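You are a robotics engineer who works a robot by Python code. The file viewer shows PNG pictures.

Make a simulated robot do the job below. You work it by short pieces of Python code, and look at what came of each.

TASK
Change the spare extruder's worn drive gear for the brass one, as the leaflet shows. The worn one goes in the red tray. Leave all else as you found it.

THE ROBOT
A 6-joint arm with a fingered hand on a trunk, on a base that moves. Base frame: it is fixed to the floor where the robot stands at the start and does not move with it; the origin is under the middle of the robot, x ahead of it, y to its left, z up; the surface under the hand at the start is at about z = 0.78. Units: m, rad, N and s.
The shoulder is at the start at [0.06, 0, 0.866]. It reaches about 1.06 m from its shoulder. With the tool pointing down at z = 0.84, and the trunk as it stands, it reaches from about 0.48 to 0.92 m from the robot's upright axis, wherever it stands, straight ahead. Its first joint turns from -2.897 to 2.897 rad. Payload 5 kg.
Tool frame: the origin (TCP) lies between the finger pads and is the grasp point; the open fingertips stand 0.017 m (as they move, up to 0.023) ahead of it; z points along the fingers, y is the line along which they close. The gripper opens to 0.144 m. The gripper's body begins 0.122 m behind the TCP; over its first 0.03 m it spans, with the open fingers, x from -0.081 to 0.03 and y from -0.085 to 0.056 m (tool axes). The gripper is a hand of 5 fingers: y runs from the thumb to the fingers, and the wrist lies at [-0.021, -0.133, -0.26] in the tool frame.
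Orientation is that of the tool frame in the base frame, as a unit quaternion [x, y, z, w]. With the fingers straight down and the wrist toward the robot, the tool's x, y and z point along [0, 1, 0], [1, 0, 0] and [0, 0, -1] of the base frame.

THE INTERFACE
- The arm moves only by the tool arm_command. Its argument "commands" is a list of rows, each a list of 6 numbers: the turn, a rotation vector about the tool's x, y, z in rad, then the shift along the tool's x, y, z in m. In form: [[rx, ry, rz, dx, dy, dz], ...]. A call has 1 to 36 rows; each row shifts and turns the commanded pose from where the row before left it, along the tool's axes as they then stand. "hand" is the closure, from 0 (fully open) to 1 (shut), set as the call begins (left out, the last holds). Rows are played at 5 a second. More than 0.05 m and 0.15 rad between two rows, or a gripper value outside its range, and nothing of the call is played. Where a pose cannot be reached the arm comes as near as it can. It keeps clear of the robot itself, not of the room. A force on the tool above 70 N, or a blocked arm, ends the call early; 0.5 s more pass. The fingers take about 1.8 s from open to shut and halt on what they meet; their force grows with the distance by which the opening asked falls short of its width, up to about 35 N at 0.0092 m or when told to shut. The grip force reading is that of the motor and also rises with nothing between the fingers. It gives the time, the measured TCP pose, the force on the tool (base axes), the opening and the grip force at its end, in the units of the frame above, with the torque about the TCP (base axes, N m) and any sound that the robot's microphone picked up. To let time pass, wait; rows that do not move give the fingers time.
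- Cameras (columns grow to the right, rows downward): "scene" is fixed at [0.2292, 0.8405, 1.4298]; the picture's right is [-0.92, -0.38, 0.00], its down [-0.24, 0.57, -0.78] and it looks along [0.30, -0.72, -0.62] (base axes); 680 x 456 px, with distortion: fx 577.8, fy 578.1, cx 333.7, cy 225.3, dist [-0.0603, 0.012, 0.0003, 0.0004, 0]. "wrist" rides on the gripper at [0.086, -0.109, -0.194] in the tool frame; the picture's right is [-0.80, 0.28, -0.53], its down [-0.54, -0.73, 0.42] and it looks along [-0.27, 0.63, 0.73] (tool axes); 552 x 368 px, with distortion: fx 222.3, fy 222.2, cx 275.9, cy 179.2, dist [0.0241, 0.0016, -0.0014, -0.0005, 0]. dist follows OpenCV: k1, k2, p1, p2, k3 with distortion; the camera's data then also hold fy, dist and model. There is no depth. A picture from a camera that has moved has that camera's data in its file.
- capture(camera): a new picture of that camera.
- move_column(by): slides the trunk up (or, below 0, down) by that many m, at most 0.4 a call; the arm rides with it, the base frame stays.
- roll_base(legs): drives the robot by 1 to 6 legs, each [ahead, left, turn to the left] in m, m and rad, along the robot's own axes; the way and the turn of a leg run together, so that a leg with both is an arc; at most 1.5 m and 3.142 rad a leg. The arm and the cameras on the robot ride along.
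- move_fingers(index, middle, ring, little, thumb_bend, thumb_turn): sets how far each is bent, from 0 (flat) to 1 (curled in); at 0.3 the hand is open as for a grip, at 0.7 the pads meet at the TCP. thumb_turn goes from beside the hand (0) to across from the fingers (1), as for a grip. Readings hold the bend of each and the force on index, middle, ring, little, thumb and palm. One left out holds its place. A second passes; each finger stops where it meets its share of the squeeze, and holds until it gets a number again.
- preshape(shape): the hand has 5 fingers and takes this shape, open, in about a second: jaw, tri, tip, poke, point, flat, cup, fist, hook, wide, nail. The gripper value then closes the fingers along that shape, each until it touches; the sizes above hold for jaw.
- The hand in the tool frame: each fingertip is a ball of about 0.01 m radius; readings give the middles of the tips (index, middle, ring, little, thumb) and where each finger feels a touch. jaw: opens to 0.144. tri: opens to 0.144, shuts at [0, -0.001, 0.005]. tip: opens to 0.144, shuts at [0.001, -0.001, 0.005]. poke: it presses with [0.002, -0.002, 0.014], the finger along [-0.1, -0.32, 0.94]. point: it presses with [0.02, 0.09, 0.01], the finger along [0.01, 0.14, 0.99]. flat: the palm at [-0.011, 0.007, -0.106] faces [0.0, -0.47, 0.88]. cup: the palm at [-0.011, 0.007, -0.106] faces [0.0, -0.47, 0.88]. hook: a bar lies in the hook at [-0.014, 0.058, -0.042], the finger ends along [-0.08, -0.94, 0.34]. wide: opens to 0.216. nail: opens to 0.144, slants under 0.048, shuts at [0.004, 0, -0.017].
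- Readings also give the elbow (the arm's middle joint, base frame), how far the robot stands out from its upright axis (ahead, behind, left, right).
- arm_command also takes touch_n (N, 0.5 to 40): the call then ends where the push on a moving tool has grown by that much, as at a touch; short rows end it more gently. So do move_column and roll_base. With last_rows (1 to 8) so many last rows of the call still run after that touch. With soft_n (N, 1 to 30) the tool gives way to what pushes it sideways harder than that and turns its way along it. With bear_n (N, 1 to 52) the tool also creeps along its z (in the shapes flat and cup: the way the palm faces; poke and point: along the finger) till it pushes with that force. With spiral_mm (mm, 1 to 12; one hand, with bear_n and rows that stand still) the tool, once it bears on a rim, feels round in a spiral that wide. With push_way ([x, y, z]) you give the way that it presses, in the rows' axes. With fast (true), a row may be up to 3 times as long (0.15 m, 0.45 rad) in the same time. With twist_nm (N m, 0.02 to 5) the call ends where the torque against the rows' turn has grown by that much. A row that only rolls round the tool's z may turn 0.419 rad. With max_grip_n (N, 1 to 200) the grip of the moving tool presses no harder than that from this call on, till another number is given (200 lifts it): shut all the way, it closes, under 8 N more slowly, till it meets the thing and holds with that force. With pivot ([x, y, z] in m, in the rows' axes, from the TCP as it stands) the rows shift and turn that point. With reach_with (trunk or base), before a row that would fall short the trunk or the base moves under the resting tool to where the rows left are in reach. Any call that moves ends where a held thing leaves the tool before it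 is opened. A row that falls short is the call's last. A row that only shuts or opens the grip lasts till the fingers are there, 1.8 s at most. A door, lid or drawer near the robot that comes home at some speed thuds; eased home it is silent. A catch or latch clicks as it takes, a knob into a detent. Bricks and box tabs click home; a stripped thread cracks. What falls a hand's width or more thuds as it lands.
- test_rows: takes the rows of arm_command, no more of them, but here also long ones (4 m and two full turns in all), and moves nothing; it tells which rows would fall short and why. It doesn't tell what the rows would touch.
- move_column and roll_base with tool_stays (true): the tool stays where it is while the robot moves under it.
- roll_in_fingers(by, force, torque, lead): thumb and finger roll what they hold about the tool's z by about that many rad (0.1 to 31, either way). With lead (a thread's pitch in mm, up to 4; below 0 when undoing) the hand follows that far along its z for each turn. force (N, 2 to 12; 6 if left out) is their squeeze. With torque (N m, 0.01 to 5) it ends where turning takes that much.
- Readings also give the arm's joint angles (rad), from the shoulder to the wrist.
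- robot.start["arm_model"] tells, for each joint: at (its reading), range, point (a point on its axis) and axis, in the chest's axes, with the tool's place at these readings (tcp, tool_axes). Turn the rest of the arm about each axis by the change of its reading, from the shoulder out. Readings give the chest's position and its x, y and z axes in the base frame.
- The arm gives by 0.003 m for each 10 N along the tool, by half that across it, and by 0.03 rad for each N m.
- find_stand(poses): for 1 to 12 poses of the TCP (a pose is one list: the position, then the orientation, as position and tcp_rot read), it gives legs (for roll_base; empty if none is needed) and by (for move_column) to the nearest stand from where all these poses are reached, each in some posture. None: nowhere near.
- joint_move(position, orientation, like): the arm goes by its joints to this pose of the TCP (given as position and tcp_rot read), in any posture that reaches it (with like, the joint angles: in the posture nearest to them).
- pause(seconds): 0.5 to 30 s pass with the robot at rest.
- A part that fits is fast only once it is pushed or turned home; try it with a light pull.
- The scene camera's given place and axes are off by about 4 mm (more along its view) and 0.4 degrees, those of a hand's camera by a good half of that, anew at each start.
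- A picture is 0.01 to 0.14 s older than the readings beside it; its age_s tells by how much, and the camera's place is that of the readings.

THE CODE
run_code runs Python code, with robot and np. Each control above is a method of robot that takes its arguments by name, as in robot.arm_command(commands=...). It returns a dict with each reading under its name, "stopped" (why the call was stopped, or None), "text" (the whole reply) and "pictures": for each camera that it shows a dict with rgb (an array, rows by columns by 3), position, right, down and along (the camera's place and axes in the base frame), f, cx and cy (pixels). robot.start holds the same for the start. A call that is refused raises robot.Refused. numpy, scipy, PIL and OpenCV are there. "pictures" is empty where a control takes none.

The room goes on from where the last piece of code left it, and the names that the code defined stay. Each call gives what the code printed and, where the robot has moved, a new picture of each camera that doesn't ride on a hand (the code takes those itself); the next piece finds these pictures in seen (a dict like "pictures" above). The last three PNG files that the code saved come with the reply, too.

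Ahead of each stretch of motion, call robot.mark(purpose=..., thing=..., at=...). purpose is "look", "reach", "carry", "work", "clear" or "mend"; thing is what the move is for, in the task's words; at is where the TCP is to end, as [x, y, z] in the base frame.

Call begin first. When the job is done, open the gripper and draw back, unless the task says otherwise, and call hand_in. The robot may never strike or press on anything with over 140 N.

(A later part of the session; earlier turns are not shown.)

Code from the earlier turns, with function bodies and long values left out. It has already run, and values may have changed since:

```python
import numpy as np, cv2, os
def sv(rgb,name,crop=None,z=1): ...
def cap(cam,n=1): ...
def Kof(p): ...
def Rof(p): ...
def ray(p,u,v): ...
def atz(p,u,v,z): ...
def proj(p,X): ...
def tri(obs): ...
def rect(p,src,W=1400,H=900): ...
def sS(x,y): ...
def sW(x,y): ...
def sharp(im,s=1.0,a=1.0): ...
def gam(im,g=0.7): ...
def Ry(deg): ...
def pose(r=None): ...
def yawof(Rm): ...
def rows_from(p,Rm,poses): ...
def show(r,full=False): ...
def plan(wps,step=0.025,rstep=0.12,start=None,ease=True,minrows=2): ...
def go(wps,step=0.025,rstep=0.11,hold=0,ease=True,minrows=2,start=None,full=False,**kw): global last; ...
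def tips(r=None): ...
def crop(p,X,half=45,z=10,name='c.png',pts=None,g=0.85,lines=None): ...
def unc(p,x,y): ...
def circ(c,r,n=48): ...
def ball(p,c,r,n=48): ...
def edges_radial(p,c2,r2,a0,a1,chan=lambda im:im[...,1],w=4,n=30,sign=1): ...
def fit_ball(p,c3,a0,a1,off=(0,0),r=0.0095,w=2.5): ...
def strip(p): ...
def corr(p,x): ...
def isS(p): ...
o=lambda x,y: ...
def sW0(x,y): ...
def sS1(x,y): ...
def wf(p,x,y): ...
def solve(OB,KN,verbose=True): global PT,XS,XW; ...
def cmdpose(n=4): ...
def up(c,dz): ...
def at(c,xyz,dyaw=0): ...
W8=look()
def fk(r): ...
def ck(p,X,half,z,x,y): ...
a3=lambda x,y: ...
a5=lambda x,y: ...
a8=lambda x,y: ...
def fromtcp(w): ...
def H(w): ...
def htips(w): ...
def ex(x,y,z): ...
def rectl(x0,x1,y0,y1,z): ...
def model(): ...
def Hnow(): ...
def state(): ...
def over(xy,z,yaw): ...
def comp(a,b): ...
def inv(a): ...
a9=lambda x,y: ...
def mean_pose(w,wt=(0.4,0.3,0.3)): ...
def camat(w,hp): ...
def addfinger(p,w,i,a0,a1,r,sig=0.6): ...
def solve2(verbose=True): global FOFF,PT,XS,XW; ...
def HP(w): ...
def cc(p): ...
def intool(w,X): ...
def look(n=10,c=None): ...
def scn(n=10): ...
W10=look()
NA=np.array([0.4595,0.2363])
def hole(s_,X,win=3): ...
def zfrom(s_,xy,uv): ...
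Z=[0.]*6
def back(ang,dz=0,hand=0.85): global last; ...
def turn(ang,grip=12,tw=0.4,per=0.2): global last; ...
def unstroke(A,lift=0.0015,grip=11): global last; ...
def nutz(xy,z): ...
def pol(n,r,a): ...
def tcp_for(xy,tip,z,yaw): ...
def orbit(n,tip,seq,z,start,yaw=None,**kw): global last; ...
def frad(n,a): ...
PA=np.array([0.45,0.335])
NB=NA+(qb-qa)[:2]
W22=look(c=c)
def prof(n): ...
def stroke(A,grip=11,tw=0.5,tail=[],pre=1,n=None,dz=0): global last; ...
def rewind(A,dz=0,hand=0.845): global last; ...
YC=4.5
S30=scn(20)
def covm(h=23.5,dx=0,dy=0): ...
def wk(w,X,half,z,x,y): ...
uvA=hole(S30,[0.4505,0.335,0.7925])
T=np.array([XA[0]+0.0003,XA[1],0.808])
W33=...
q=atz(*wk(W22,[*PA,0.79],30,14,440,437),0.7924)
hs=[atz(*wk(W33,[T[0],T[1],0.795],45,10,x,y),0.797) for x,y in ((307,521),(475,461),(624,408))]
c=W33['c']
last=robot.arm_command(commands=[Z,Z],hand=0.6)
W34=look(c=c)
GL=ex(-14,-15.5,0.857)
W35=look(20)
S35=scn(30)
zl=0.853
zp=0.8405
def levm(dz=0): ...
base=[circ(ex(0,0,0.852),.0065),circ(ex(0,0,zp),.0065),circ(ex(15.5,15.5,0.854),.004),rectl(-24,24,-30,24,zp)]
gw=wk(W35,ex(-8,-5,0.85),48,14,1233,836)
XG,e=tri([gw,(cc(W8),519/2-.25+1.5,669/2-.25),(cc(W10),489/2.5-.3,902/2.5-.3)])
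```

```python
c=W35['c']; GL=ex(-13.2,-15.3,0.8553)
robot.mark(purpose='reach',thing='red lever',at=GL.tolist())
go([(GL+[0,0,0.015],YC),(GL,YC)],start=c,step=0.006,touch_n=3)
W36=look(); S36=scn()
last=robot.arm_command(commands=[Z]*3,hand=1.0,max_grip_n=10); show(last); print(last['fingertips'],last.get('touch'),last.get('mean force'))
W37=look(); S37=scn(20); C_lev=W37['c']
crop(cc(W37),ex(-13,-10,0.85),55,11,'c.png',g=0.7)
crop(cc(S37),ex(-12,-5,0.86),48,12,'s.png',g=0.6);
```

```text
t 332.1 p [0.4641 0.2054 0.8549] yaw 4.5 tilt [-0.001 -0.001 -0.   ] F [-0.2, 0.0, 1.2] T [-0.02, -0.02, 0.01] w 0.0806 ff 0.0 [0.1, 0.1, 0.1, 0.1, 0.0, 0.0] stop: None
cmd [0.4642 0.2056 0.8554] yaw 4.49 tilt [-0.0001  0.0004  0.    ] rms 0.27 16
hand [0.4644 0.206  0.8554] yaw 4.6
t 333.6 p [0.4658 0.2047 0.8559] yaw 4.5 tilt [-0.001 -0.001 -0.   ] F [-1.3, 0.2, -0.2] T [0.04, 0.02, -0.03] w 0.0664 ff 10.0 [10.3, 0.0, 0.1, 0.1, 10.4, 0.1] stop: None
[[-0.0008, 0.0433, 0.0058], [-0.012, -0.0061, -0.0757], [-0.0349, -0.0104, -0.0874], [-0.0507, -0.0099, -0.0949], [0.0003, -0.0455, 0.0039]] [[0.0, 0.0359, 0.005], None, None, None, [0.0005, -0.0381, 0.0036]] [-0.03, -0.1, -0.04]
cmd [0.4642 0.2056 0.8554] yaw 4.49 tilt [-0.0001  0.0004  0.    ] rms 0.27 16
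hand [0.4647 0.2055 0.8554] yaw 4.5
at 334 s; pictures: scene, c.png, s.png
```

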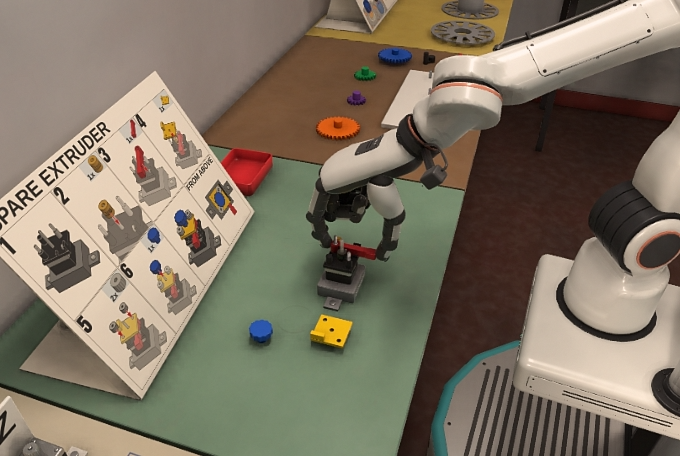

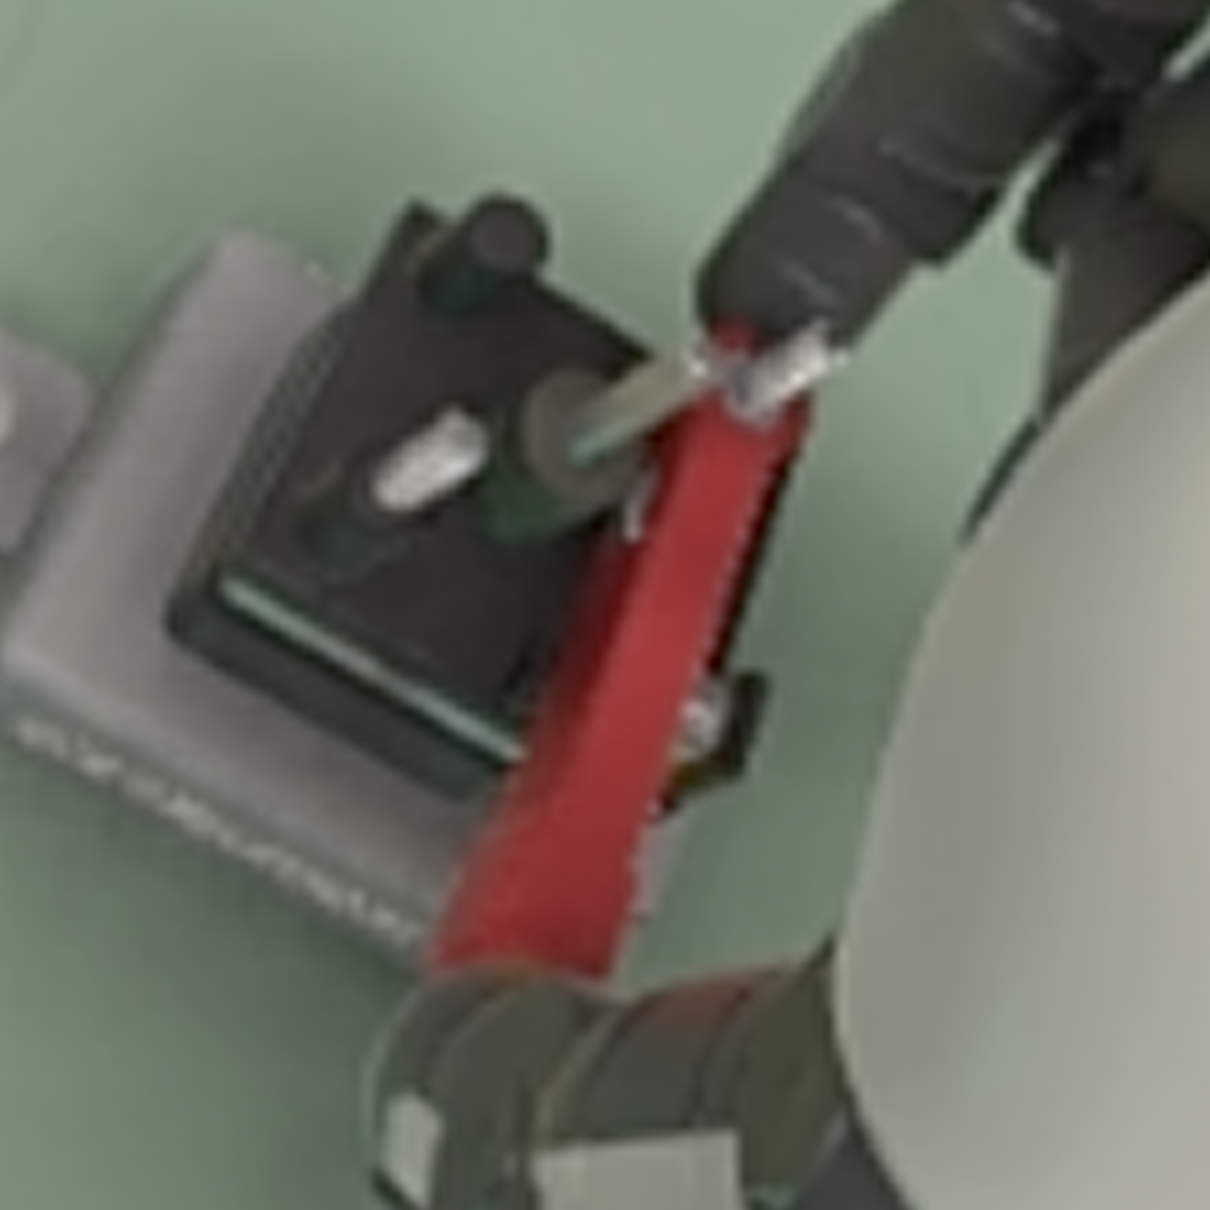

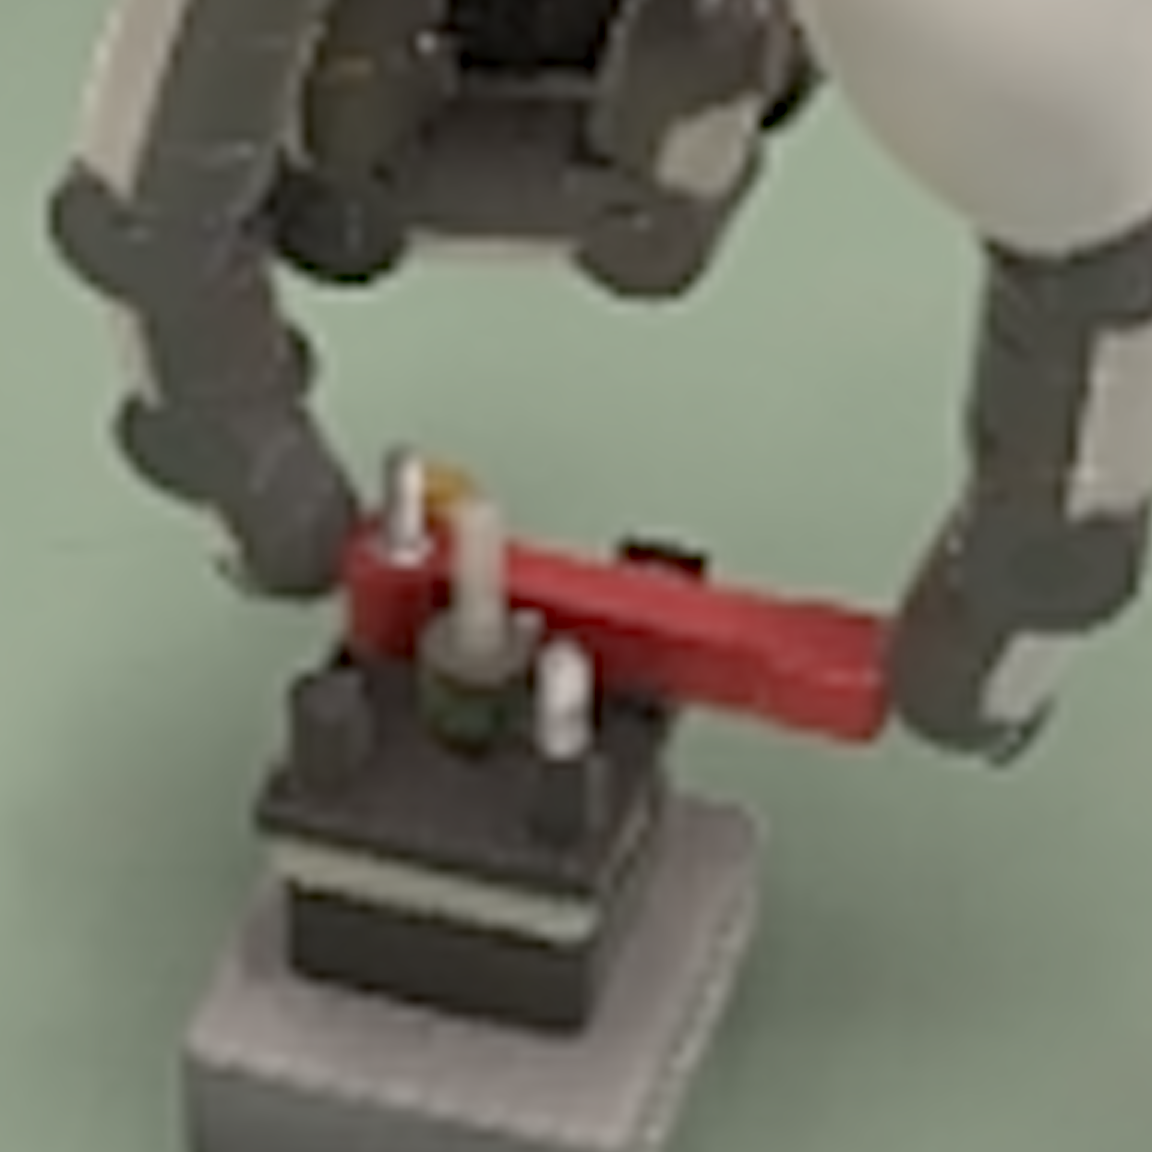

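```python
c=C_lev
robot.mark(purpose='work',thing='red lever',at=(c[0]+[0,0,0.036]).tolist())
go([up(c,0.036)],step=0.004,start=c,touch_n=7); print(last.get('touch'),last.get('heard'))
W38=look(20); S38=scn(20)
crop(cc(W38),ex(-13,-10,0.87),55,11,'c.png',g=0.7)
crop(cc(S38),ex(-12,-5,0.87),48,12,'s.png',g=0.6);
```

```text
t 336.3 p [0.4637 0.2055 0.8932] yaw 4.5 tilt [-0.001 -0.001 -0.   ] F [-0.8, 0.4, -0.7] T [0.0, 0.0, -0.01] w 0.0661 ff 9.8 [9.7, 0.1, 0.1, 0.0, 9.7, 0.0] stop: None
[[0.0004, 0.0353, 0.0051], None, None, None, [-0.0001, -0.0384, 0.0042]] None
cmd [0.4642 0.2056 0.8913] yaw 4.49 tilt [-0.0001  0.0003  0.    ] rms 0.28 16
hand [0.4644 0.2058 0.8918] yaw 4.5
at 336 s; pictures: scene, c.png, s.png
```

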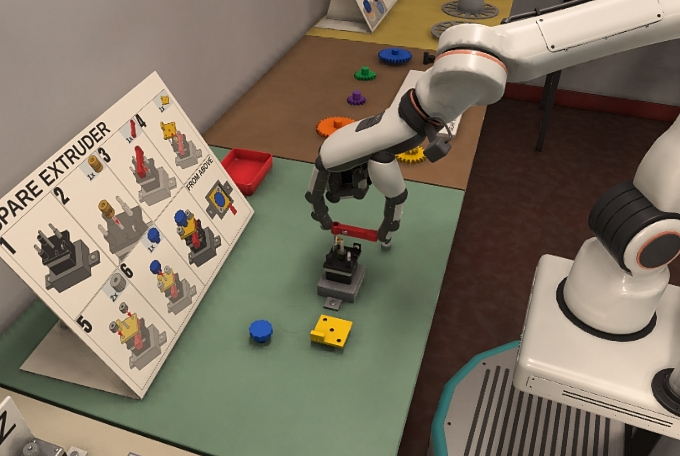

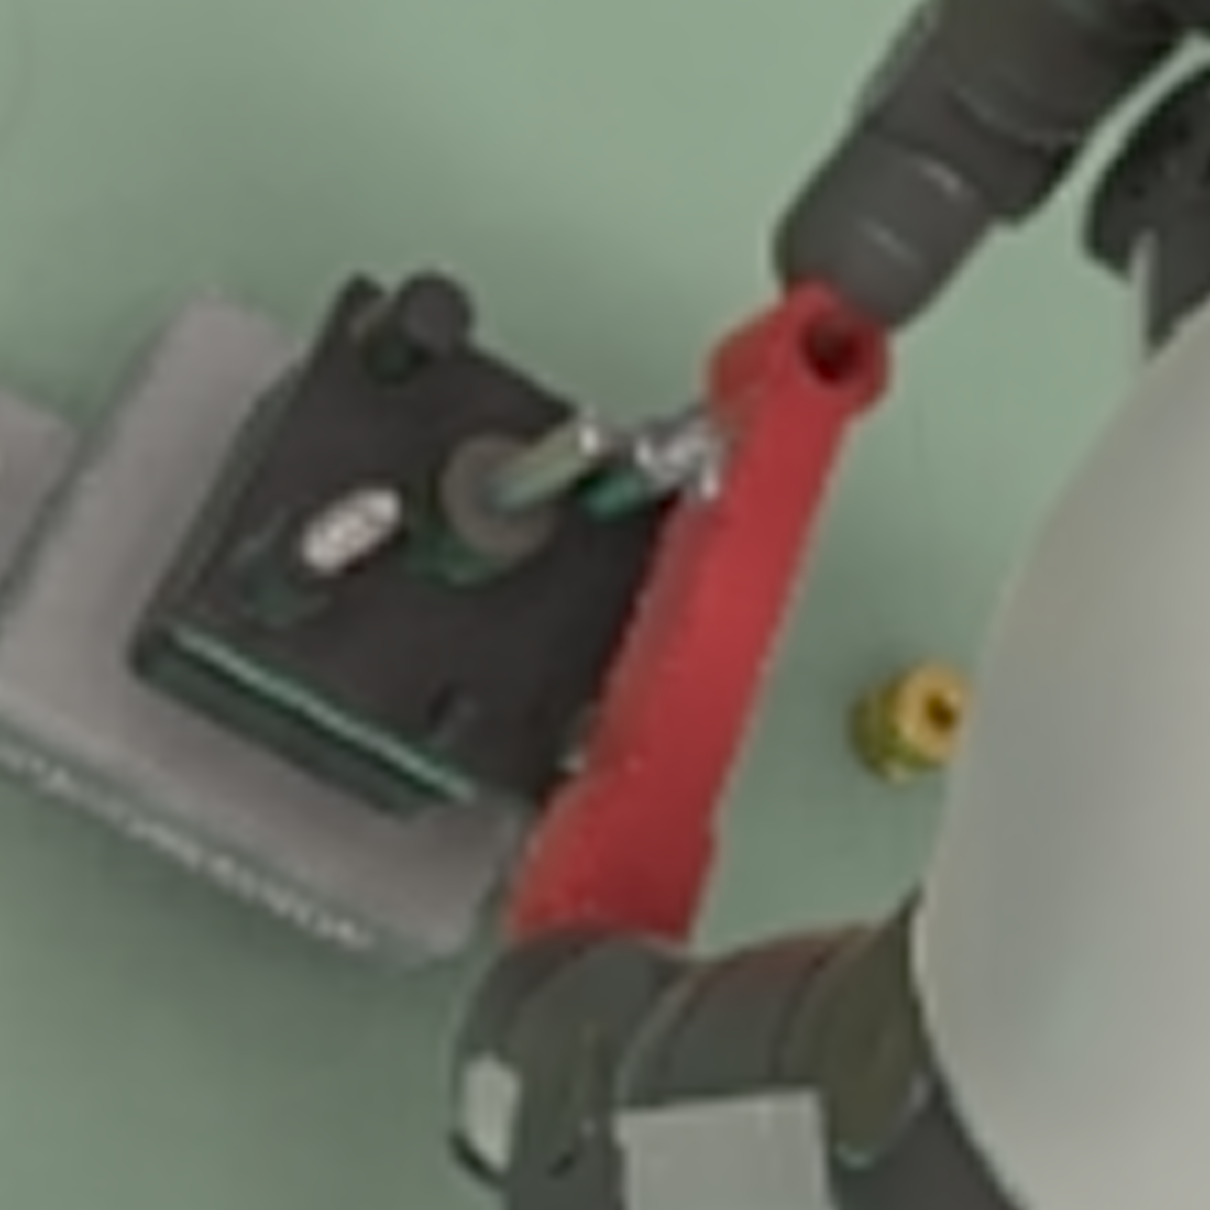

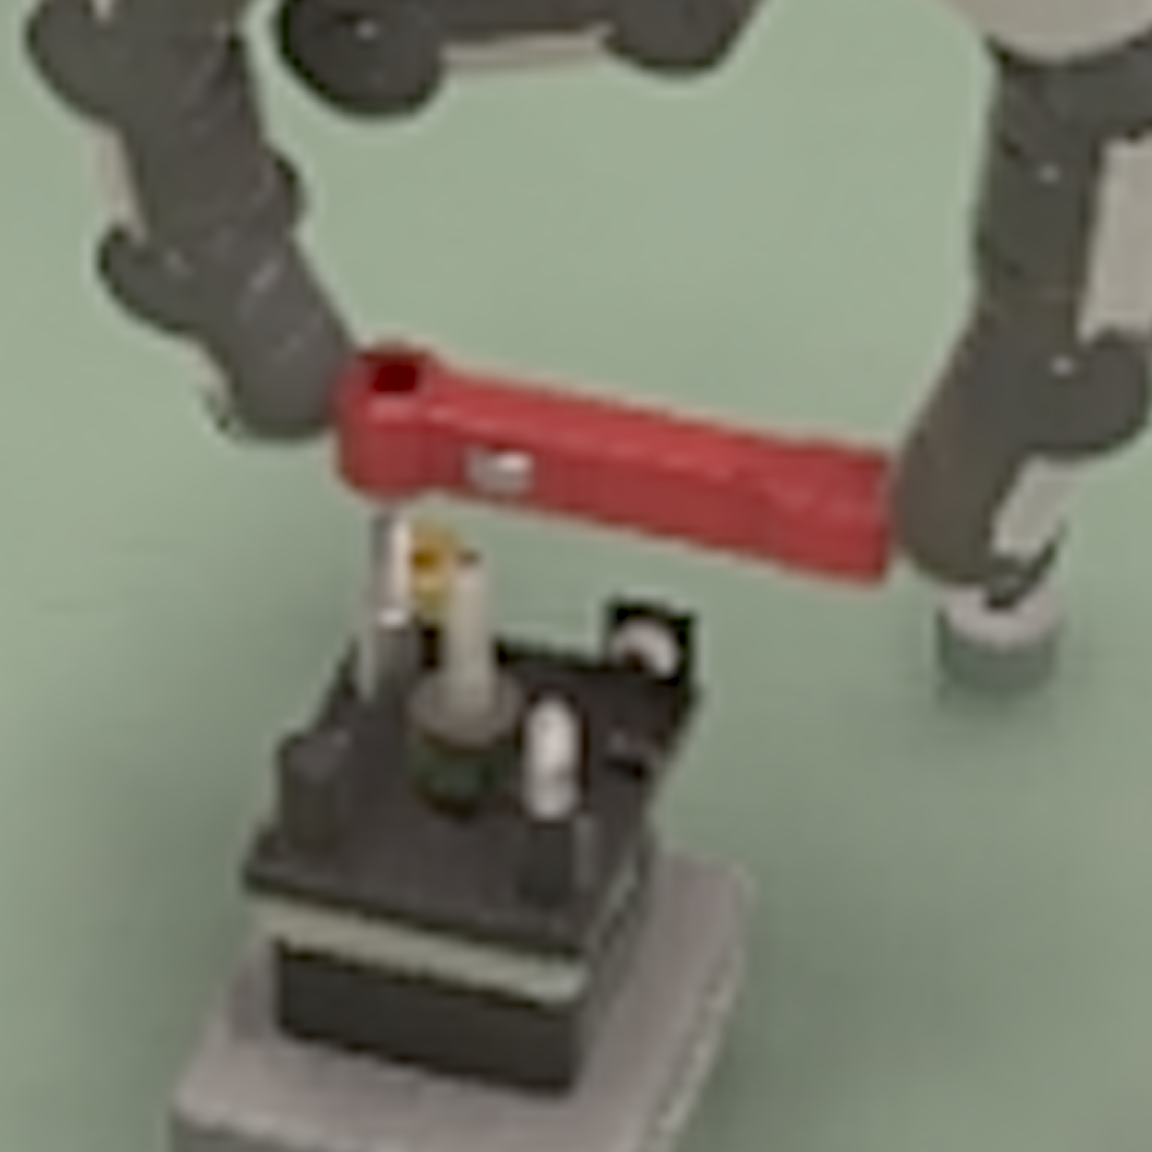

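```python
c=W38['c']; PL=np.array([0.535,0.06])
wps=[([0.472,0.175,0.897],YC),([0.525,0.075,0.86],YC),([*PL,0.807],YC)]
t=robot.test_rows(commands=plan(wps+[([*PL,0.795],YC)],start=c)); print(t['text'])
if 'every row is in reach' in t['text']:
    robot.mark(purpose='carry',thing='red lever',at=[*PL,0.798])
    go(wps,start=c,step=0.022)
    c=cmdpose()
    go([up(c,-0.013)],step=0.0012,ease=False,start=c,touch_n=2.2); print(last.get('touch'))
    W39=look(); S39=scn(30)
    crop(cc(W39),[*PL,0.795],55,10,'c.png'); sv(W39['rgb'],'w.png',z=2)
    crop(cc(S39),ex(0,0,0.855),28,18,'s.png',g=0.55);
```

```text
every row is in reach
fingertips at the last pose, as now bent (base frame): [[0.578, 0.063, 0.79], [0.533, 0.048, 0.879], [0.531, 0.024, 0.888], [0.531, 0.006, 0.895], [0.488, 0.056, 0.791]]
t 339.1 p [0.537  0.0592 0.8073] yaw 4.5 tilt [0. 0. 0.] F [0.2, 0.2, 0.2] T [0.02, 0.03, -0.04] w 0.0661 ff 10.0 [9.5, 0.0, 0.0, 0.0, 9.7, 0.0] stop: None
cmd [0.5351 0.0599 0.8069] yaw 4.50 tilt [-0.     -0.0004 -0.    ] rms 0.25 16
t 341.7 p [0.5345 0.0591 0.7973] yaw 4.5 tilt [-0.001 -0.001 -0.   ] F [0.1, -0.4, 0.7] T [0.04, -0.01, 0.01] w 0.0661 ff 9.9 [10.7, 0.0, 0.2, 0.0, 9.9, 0.0] stop: stopped in row 11: the force on the tool changed by as much as was asked; the commanded pose now lies on the row's line, as far along as the tool got
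[[-0.0001, 0.0352, 0.0054], None, None, None, [-0.0007, -0.0381, 0.0041]]
cmd [0.5351 0.0599 0.7965] yaw 4.50 tilt [ 0.0001 -0.0001  0.    ] rms 0.26 16
hand [0.5351 0.0596 0.797 ] yaw 4.5
at 342 s; pictures: scene, c.png, w.png, s.png
```

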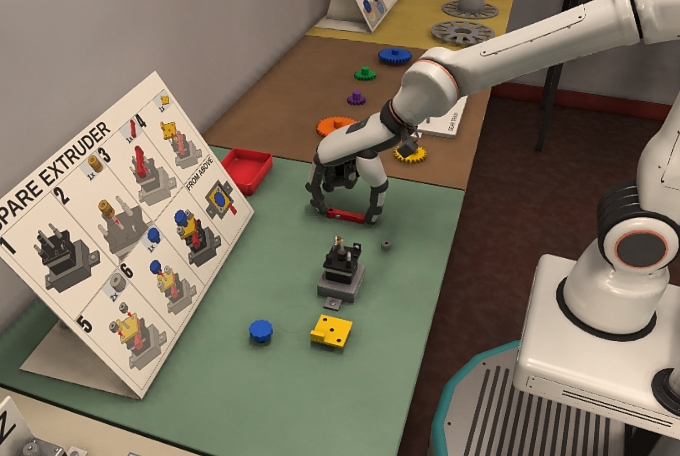

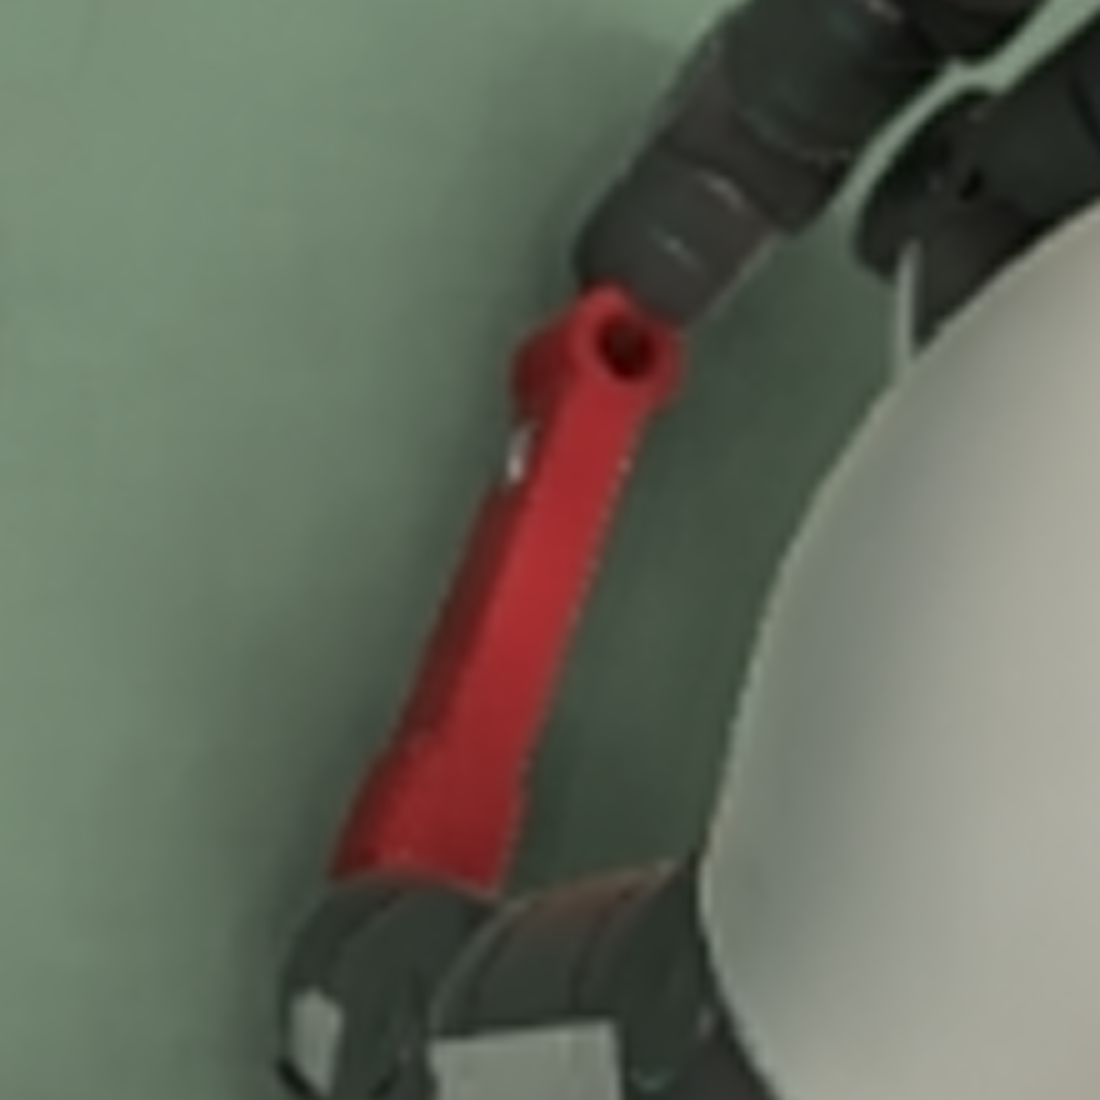

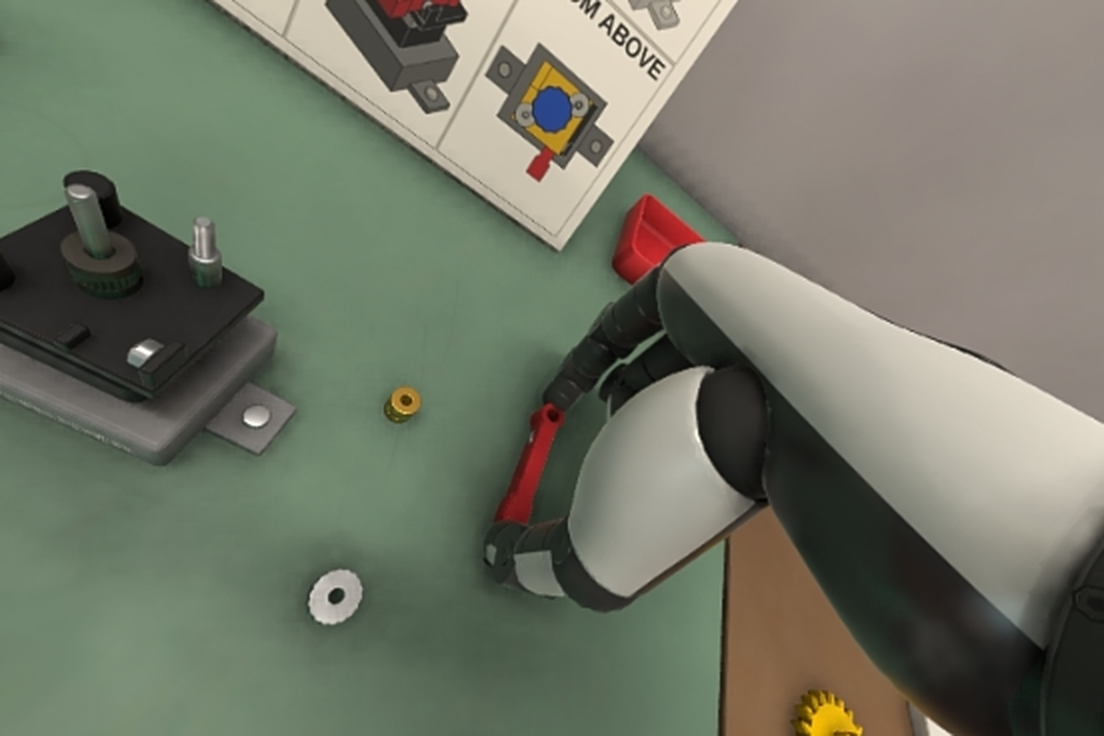

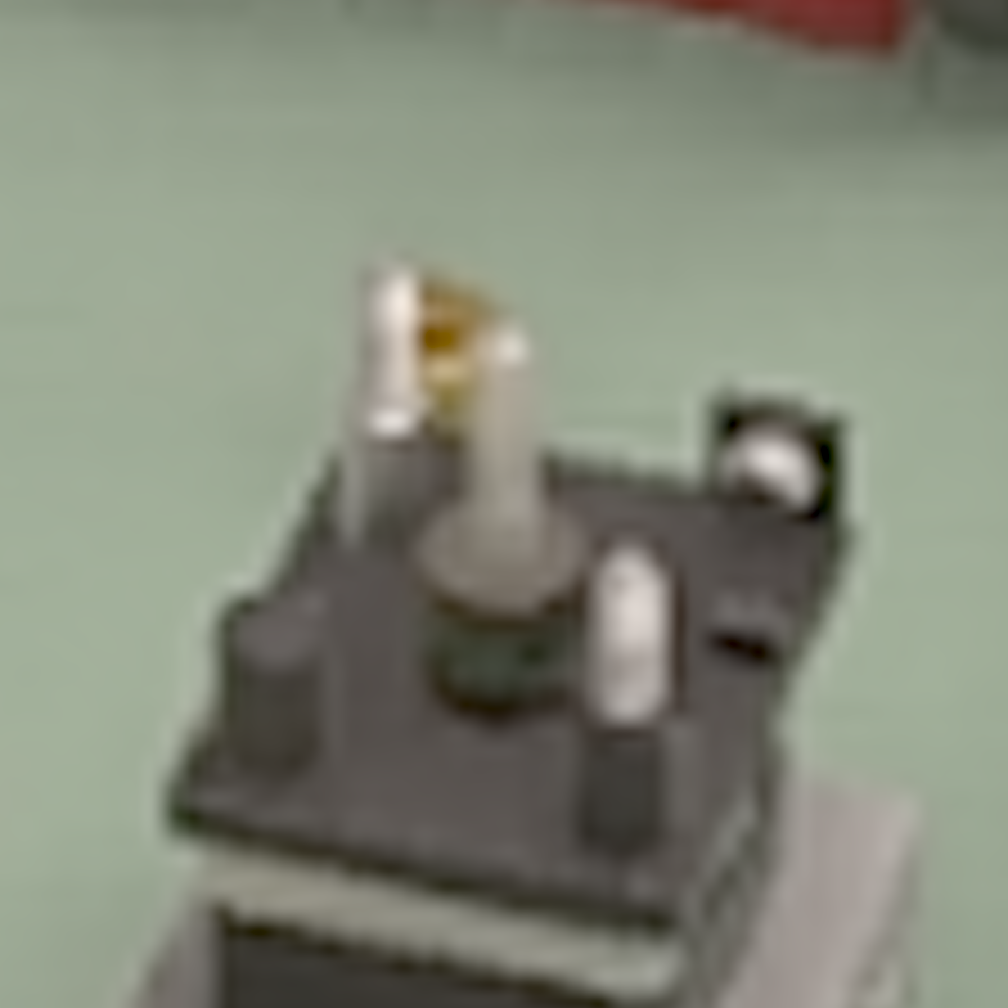

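```python
c=W39['c']; CP_lev=c
robot.mark(purpose='clear',thing='red lever',at=[*PL,0.83])
last=robot.arm_command(commands=[Z,Z],hand=0.42); show(last)
W40=look(c=c); crop(cc(W40),[*PL,0.795],55,10,'a.png')
go([up(c,0.028)],start=c,step=0.014,ease=False)
c=(c[0]+[0,0,0.028],c[1])
YG=6.5; GG=ex(0,0,0.8562)
robot.mark(purpose='reach',thing='worn drive gear',at=GG.tolist())
go([([0.52,0.10,0.88],5),(GG+[0.003,-0.015,0.05],YG),(GG+[0,0,0.04],YG)],start=c,step=0.022,hand=0.85)
W41=look(20); S41=scn(20)
gm=[circ(ex(0,0,0.8515),.007),circ(ex(0,0,0.8755),.0025),circ([*NA,0.866],.002),circ([*NB,0.866],.002)]
crop(cc(W41),ex(0,0,0.86),40,13,'c.png',g=0.7,lines=gm)
crop(cc(W39),ex(0,0,0.855),50,10,'b.png',g=0.7,lines=gm+[circ(ex(0,0,0.8385),.007)]);
```

```text
t 344.0 p [0.535  0.0605 0.7972] yaw 4.5 tilt [-0.001 -0.001 -0.   ] F [0.4, -0.3, 0.7] T [0.02, -0.07, -0.01] w 0.0848 ff 0.1 [0.7, 0.0, 0.1, 0.1, 0.2, 0.0] stop: None
hand [0.5349 0.0605 0.7968] yaw 4.5
t 345.2 p [0.5353 0.061  0.8242] yaw 4.5 tilt [-0.001 -0.001 -0.   ] F [-0.2, -0.6, -0.2] T [0.04, -0.03, -0.02] w 0.0841 ff 0.1 [0.1, 0.0, 0.0, 0.0, 0.0, 0.0] stop: None
t 348.0 p [0.4759 0.2217 0.8959] yaw 6.2 tilt [-0.001 -0.001 -0.   ] F [0.7, -0.6, -0.6] T [-0.01, -0.02, 0.01] w 0.0224 ff 0.1 [0.0, 0.0, 0.0, 0.0, 0.1, 0.1] stop: None
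cmd [0.476  0.222  0.8959] yaw 6.50 tilt [ 0.0001 -0.0006  0.    ] rms 0.25 16
hand [0.4766 0.2221 0.8961] yaw 6.3
at 348 s; pictures: scene, a.png, c.png, b.png
```

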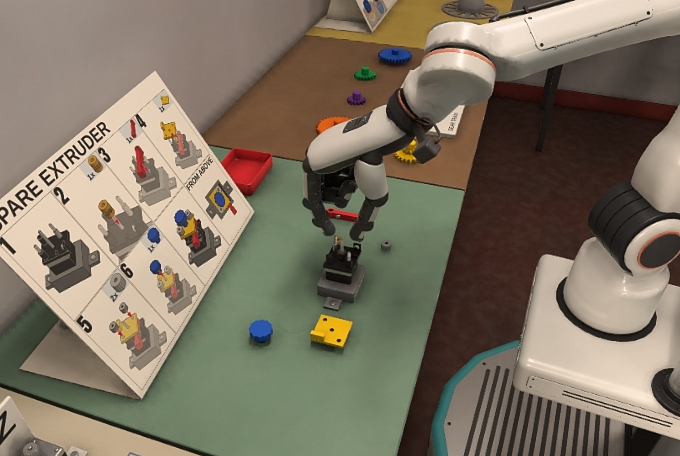

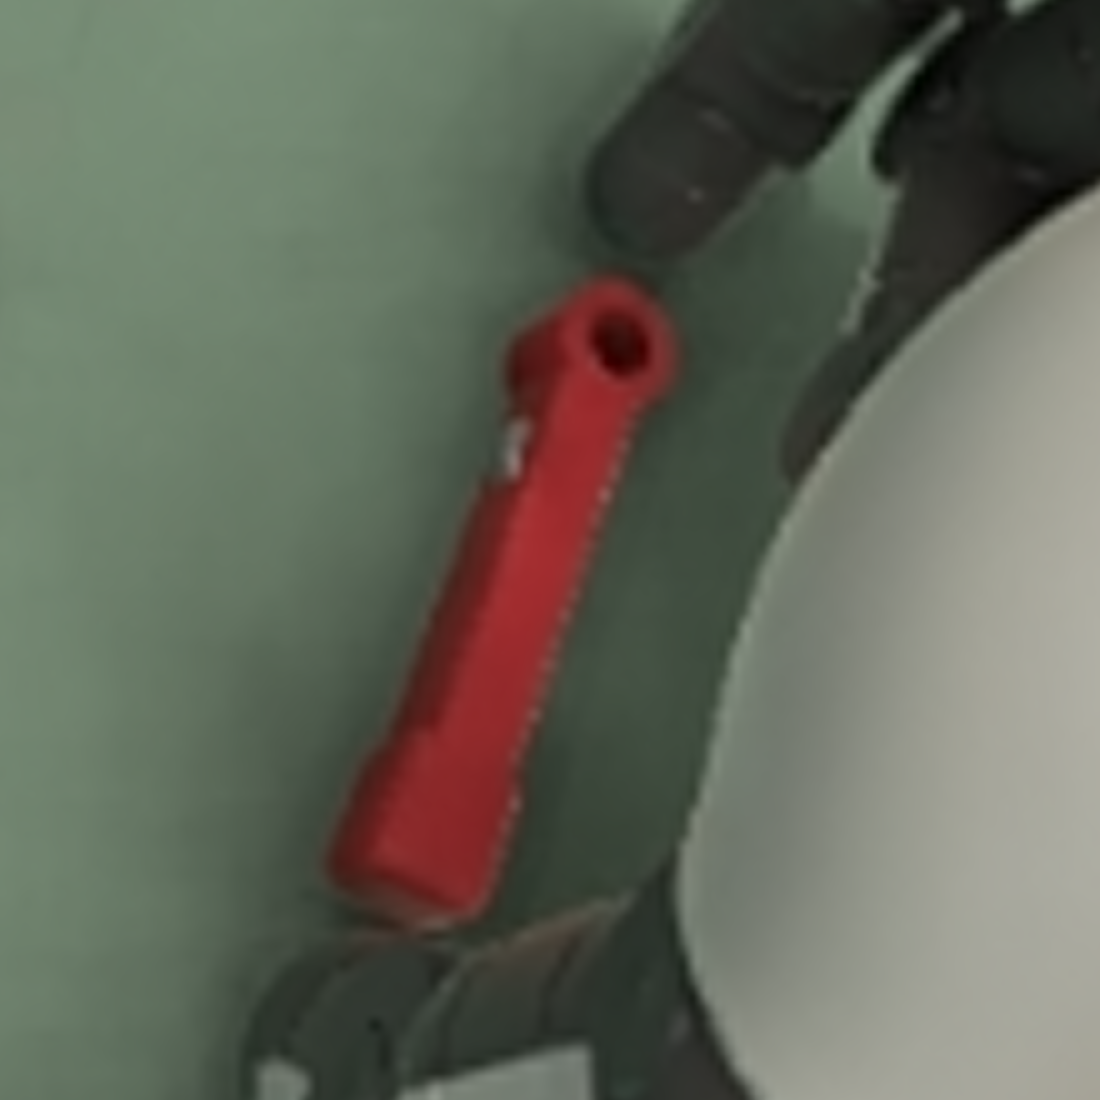

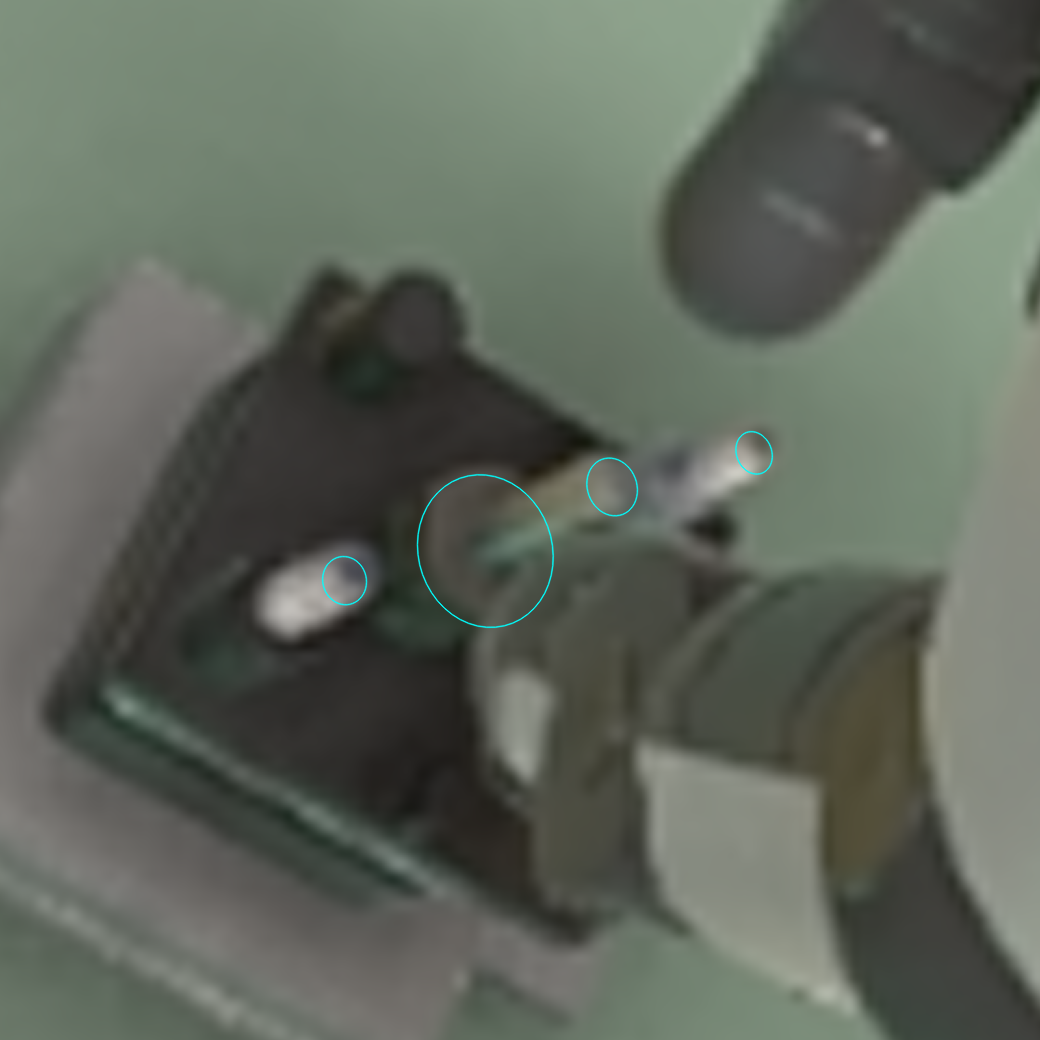

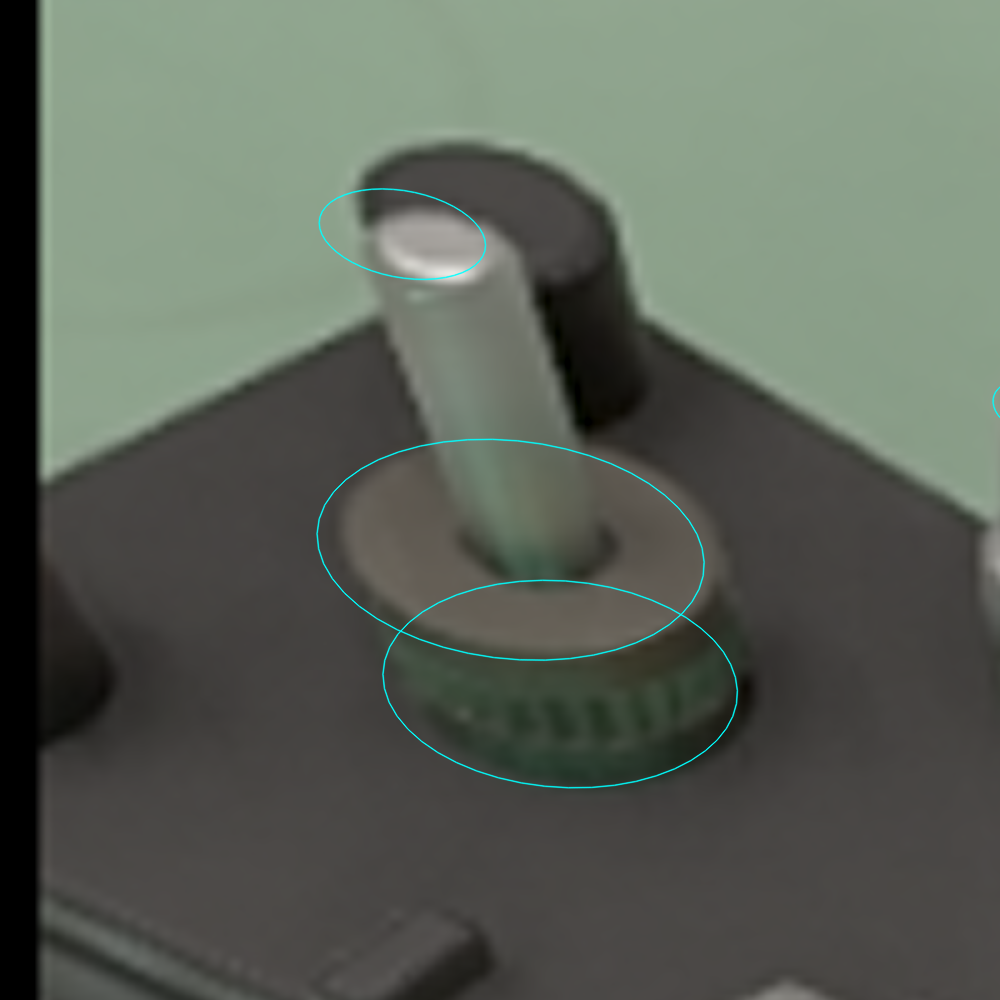

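```python
c=W41['c']; GG=ex(0.4,-0.2,0.856)
go([(GG,YG)],start=c,step=0.005,touch_n=3); print(last.get('touch'))
if not last['stopped']:
    last=robot.arm_command(commands=[Z]*3,hand=1.0,max_grip_n=11); show(last); print(last['fingertips'],last.get('touch'),last.get('mean force'))
W42=look(); S42=scn(20); C_gear=W42['c']
crop(cc(W42),ex(0,0,0.855),35,14,'c.png',g=0.7)
crop(cc(S42),ex(0,0,0.86),35,14,'s.png',g=0.6);
```

```text
t 350.4 p [0.4751 0.2222 0.8566] yaw 6.2 tilt [0. 0. 0.] F [-0.6, -0.2, -0.2] T [-0.01, 0.01, -0.04] w 0.0225 ff 0.1 [0.5, 0.0, 0.1, 0.1, 0.4, 0.0] stop: None
[[0.0107, 0.0178, 0.0055], None, None, None, [-0.0062, -0.0221, 0.013]]
t 351.6 p [0.4749 0.2222 0.8566] yaw 6.2 tilt [0. 0. 0.] F [1.2, 0.0, 0.7] T [-0.01, 0.05, -0.06] w 0.014 ff 11.0 [7.5, 0.0, 0.0, 0.0, 7.4, 0.1] stop: None
[[0.0023, 0.0138, 0.0048], [-0.0129, -0.0044, -0.0701], [-0.0353, -0.0098, -0.081], [-0.0511, -0.0109, -0.0897], [0.0002, -0.0211, 0.0037]] [[0.0019, 0.0073, 0.0055], None, None, None, [-0.0076, -0.023, 0.0158]] [0.15, -0.24, 0.9]
cmd [0.4766 0.2221 0.8561] yaw 6.50 tilt [-0.0002 -0.0001 -0.    ] rms 0.26 16
hand [0.4763 0.2226 0.8559] yaw 6.3
at 352 s; pictures: scene, c.png, s.png
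```

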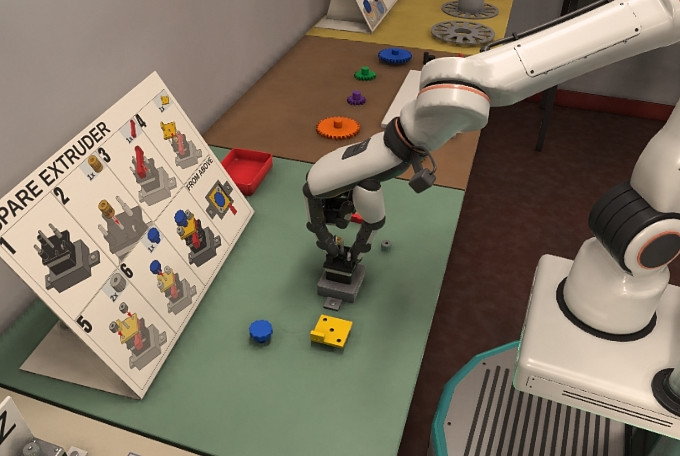

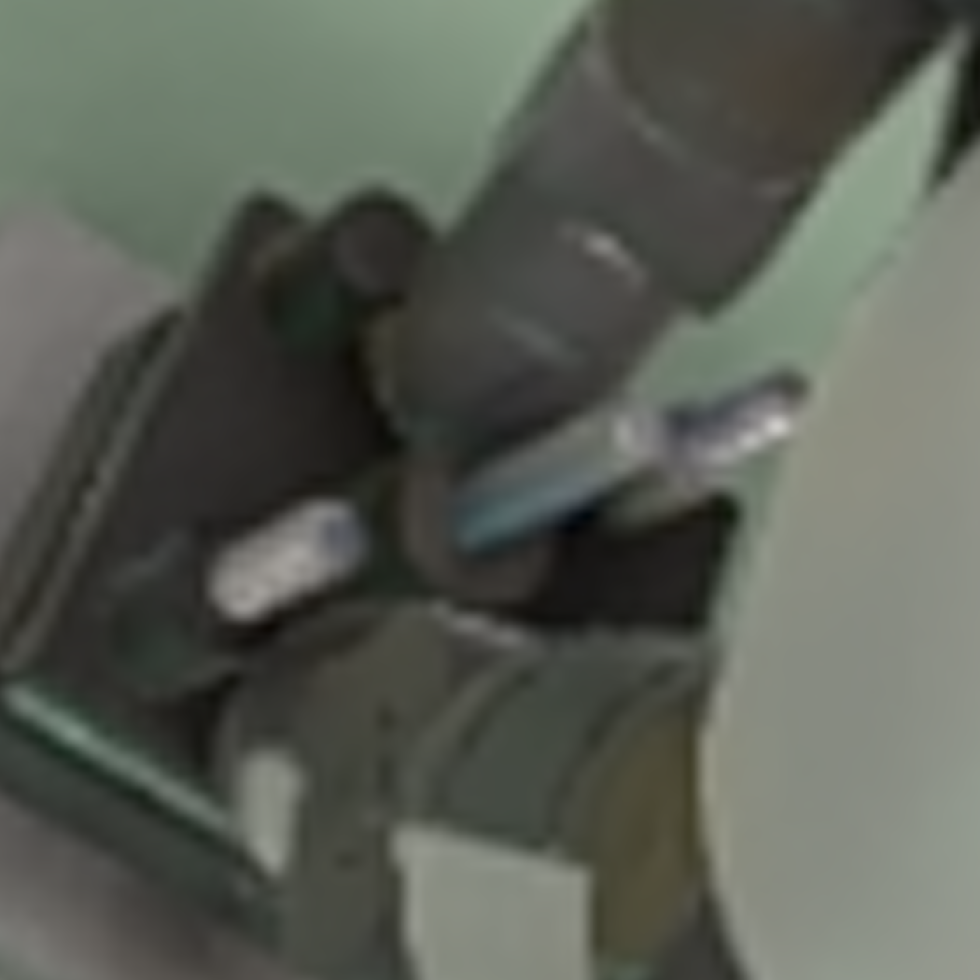

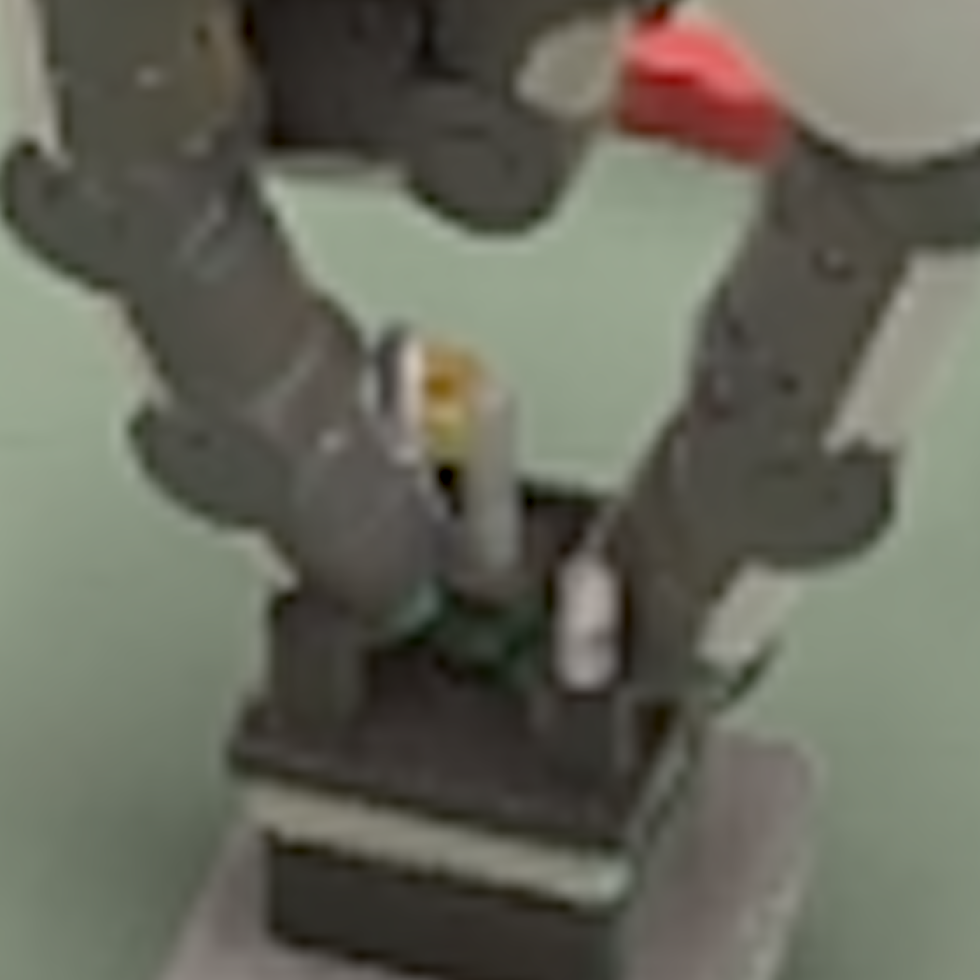

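```python
c=C_gear; YG=94.5; GG=ex(0,0,0.856)
robot.mark(purpose='mend',thing='worn drive gear',at=GG.tolist())
last=robot.arm_command(commands=[Z]+plan([(GG+[0,0,0.02],6.5),(GG+[0,0,0.034],20),(GG+[0,0,0.036],50),(GG+[0,0,0.033],YG)],start=c,step=0.009,rstep=0.125),hand=0.855); show(last)
W43=look(20); crop(cc(W43),ex(0,0,0.86),40,13,'c.png',g=0.7,lines=gm);
```

```text
t 356.7 p [0.4759 0.2217 0.8894] yaw 94.6 tilt [-0.002 -0.006  0.   ] F [-0.7, 0.2, 0.1] T [0.01, 0.01, -0.02] w 0.0202 ff 0.1 [0.0, 0.1, 0.1, 0.0, 0.0, 0.0] stop: None
cmd [0.4762 0.222  0.8892] yaw 94.48 tilt [-0.0003 -0.     -0.    ] rms 0.27 16
hand [0.4759 0.2222 0.889 ] yaw 94.6
at 357 s; pictures: scene, c.png
```

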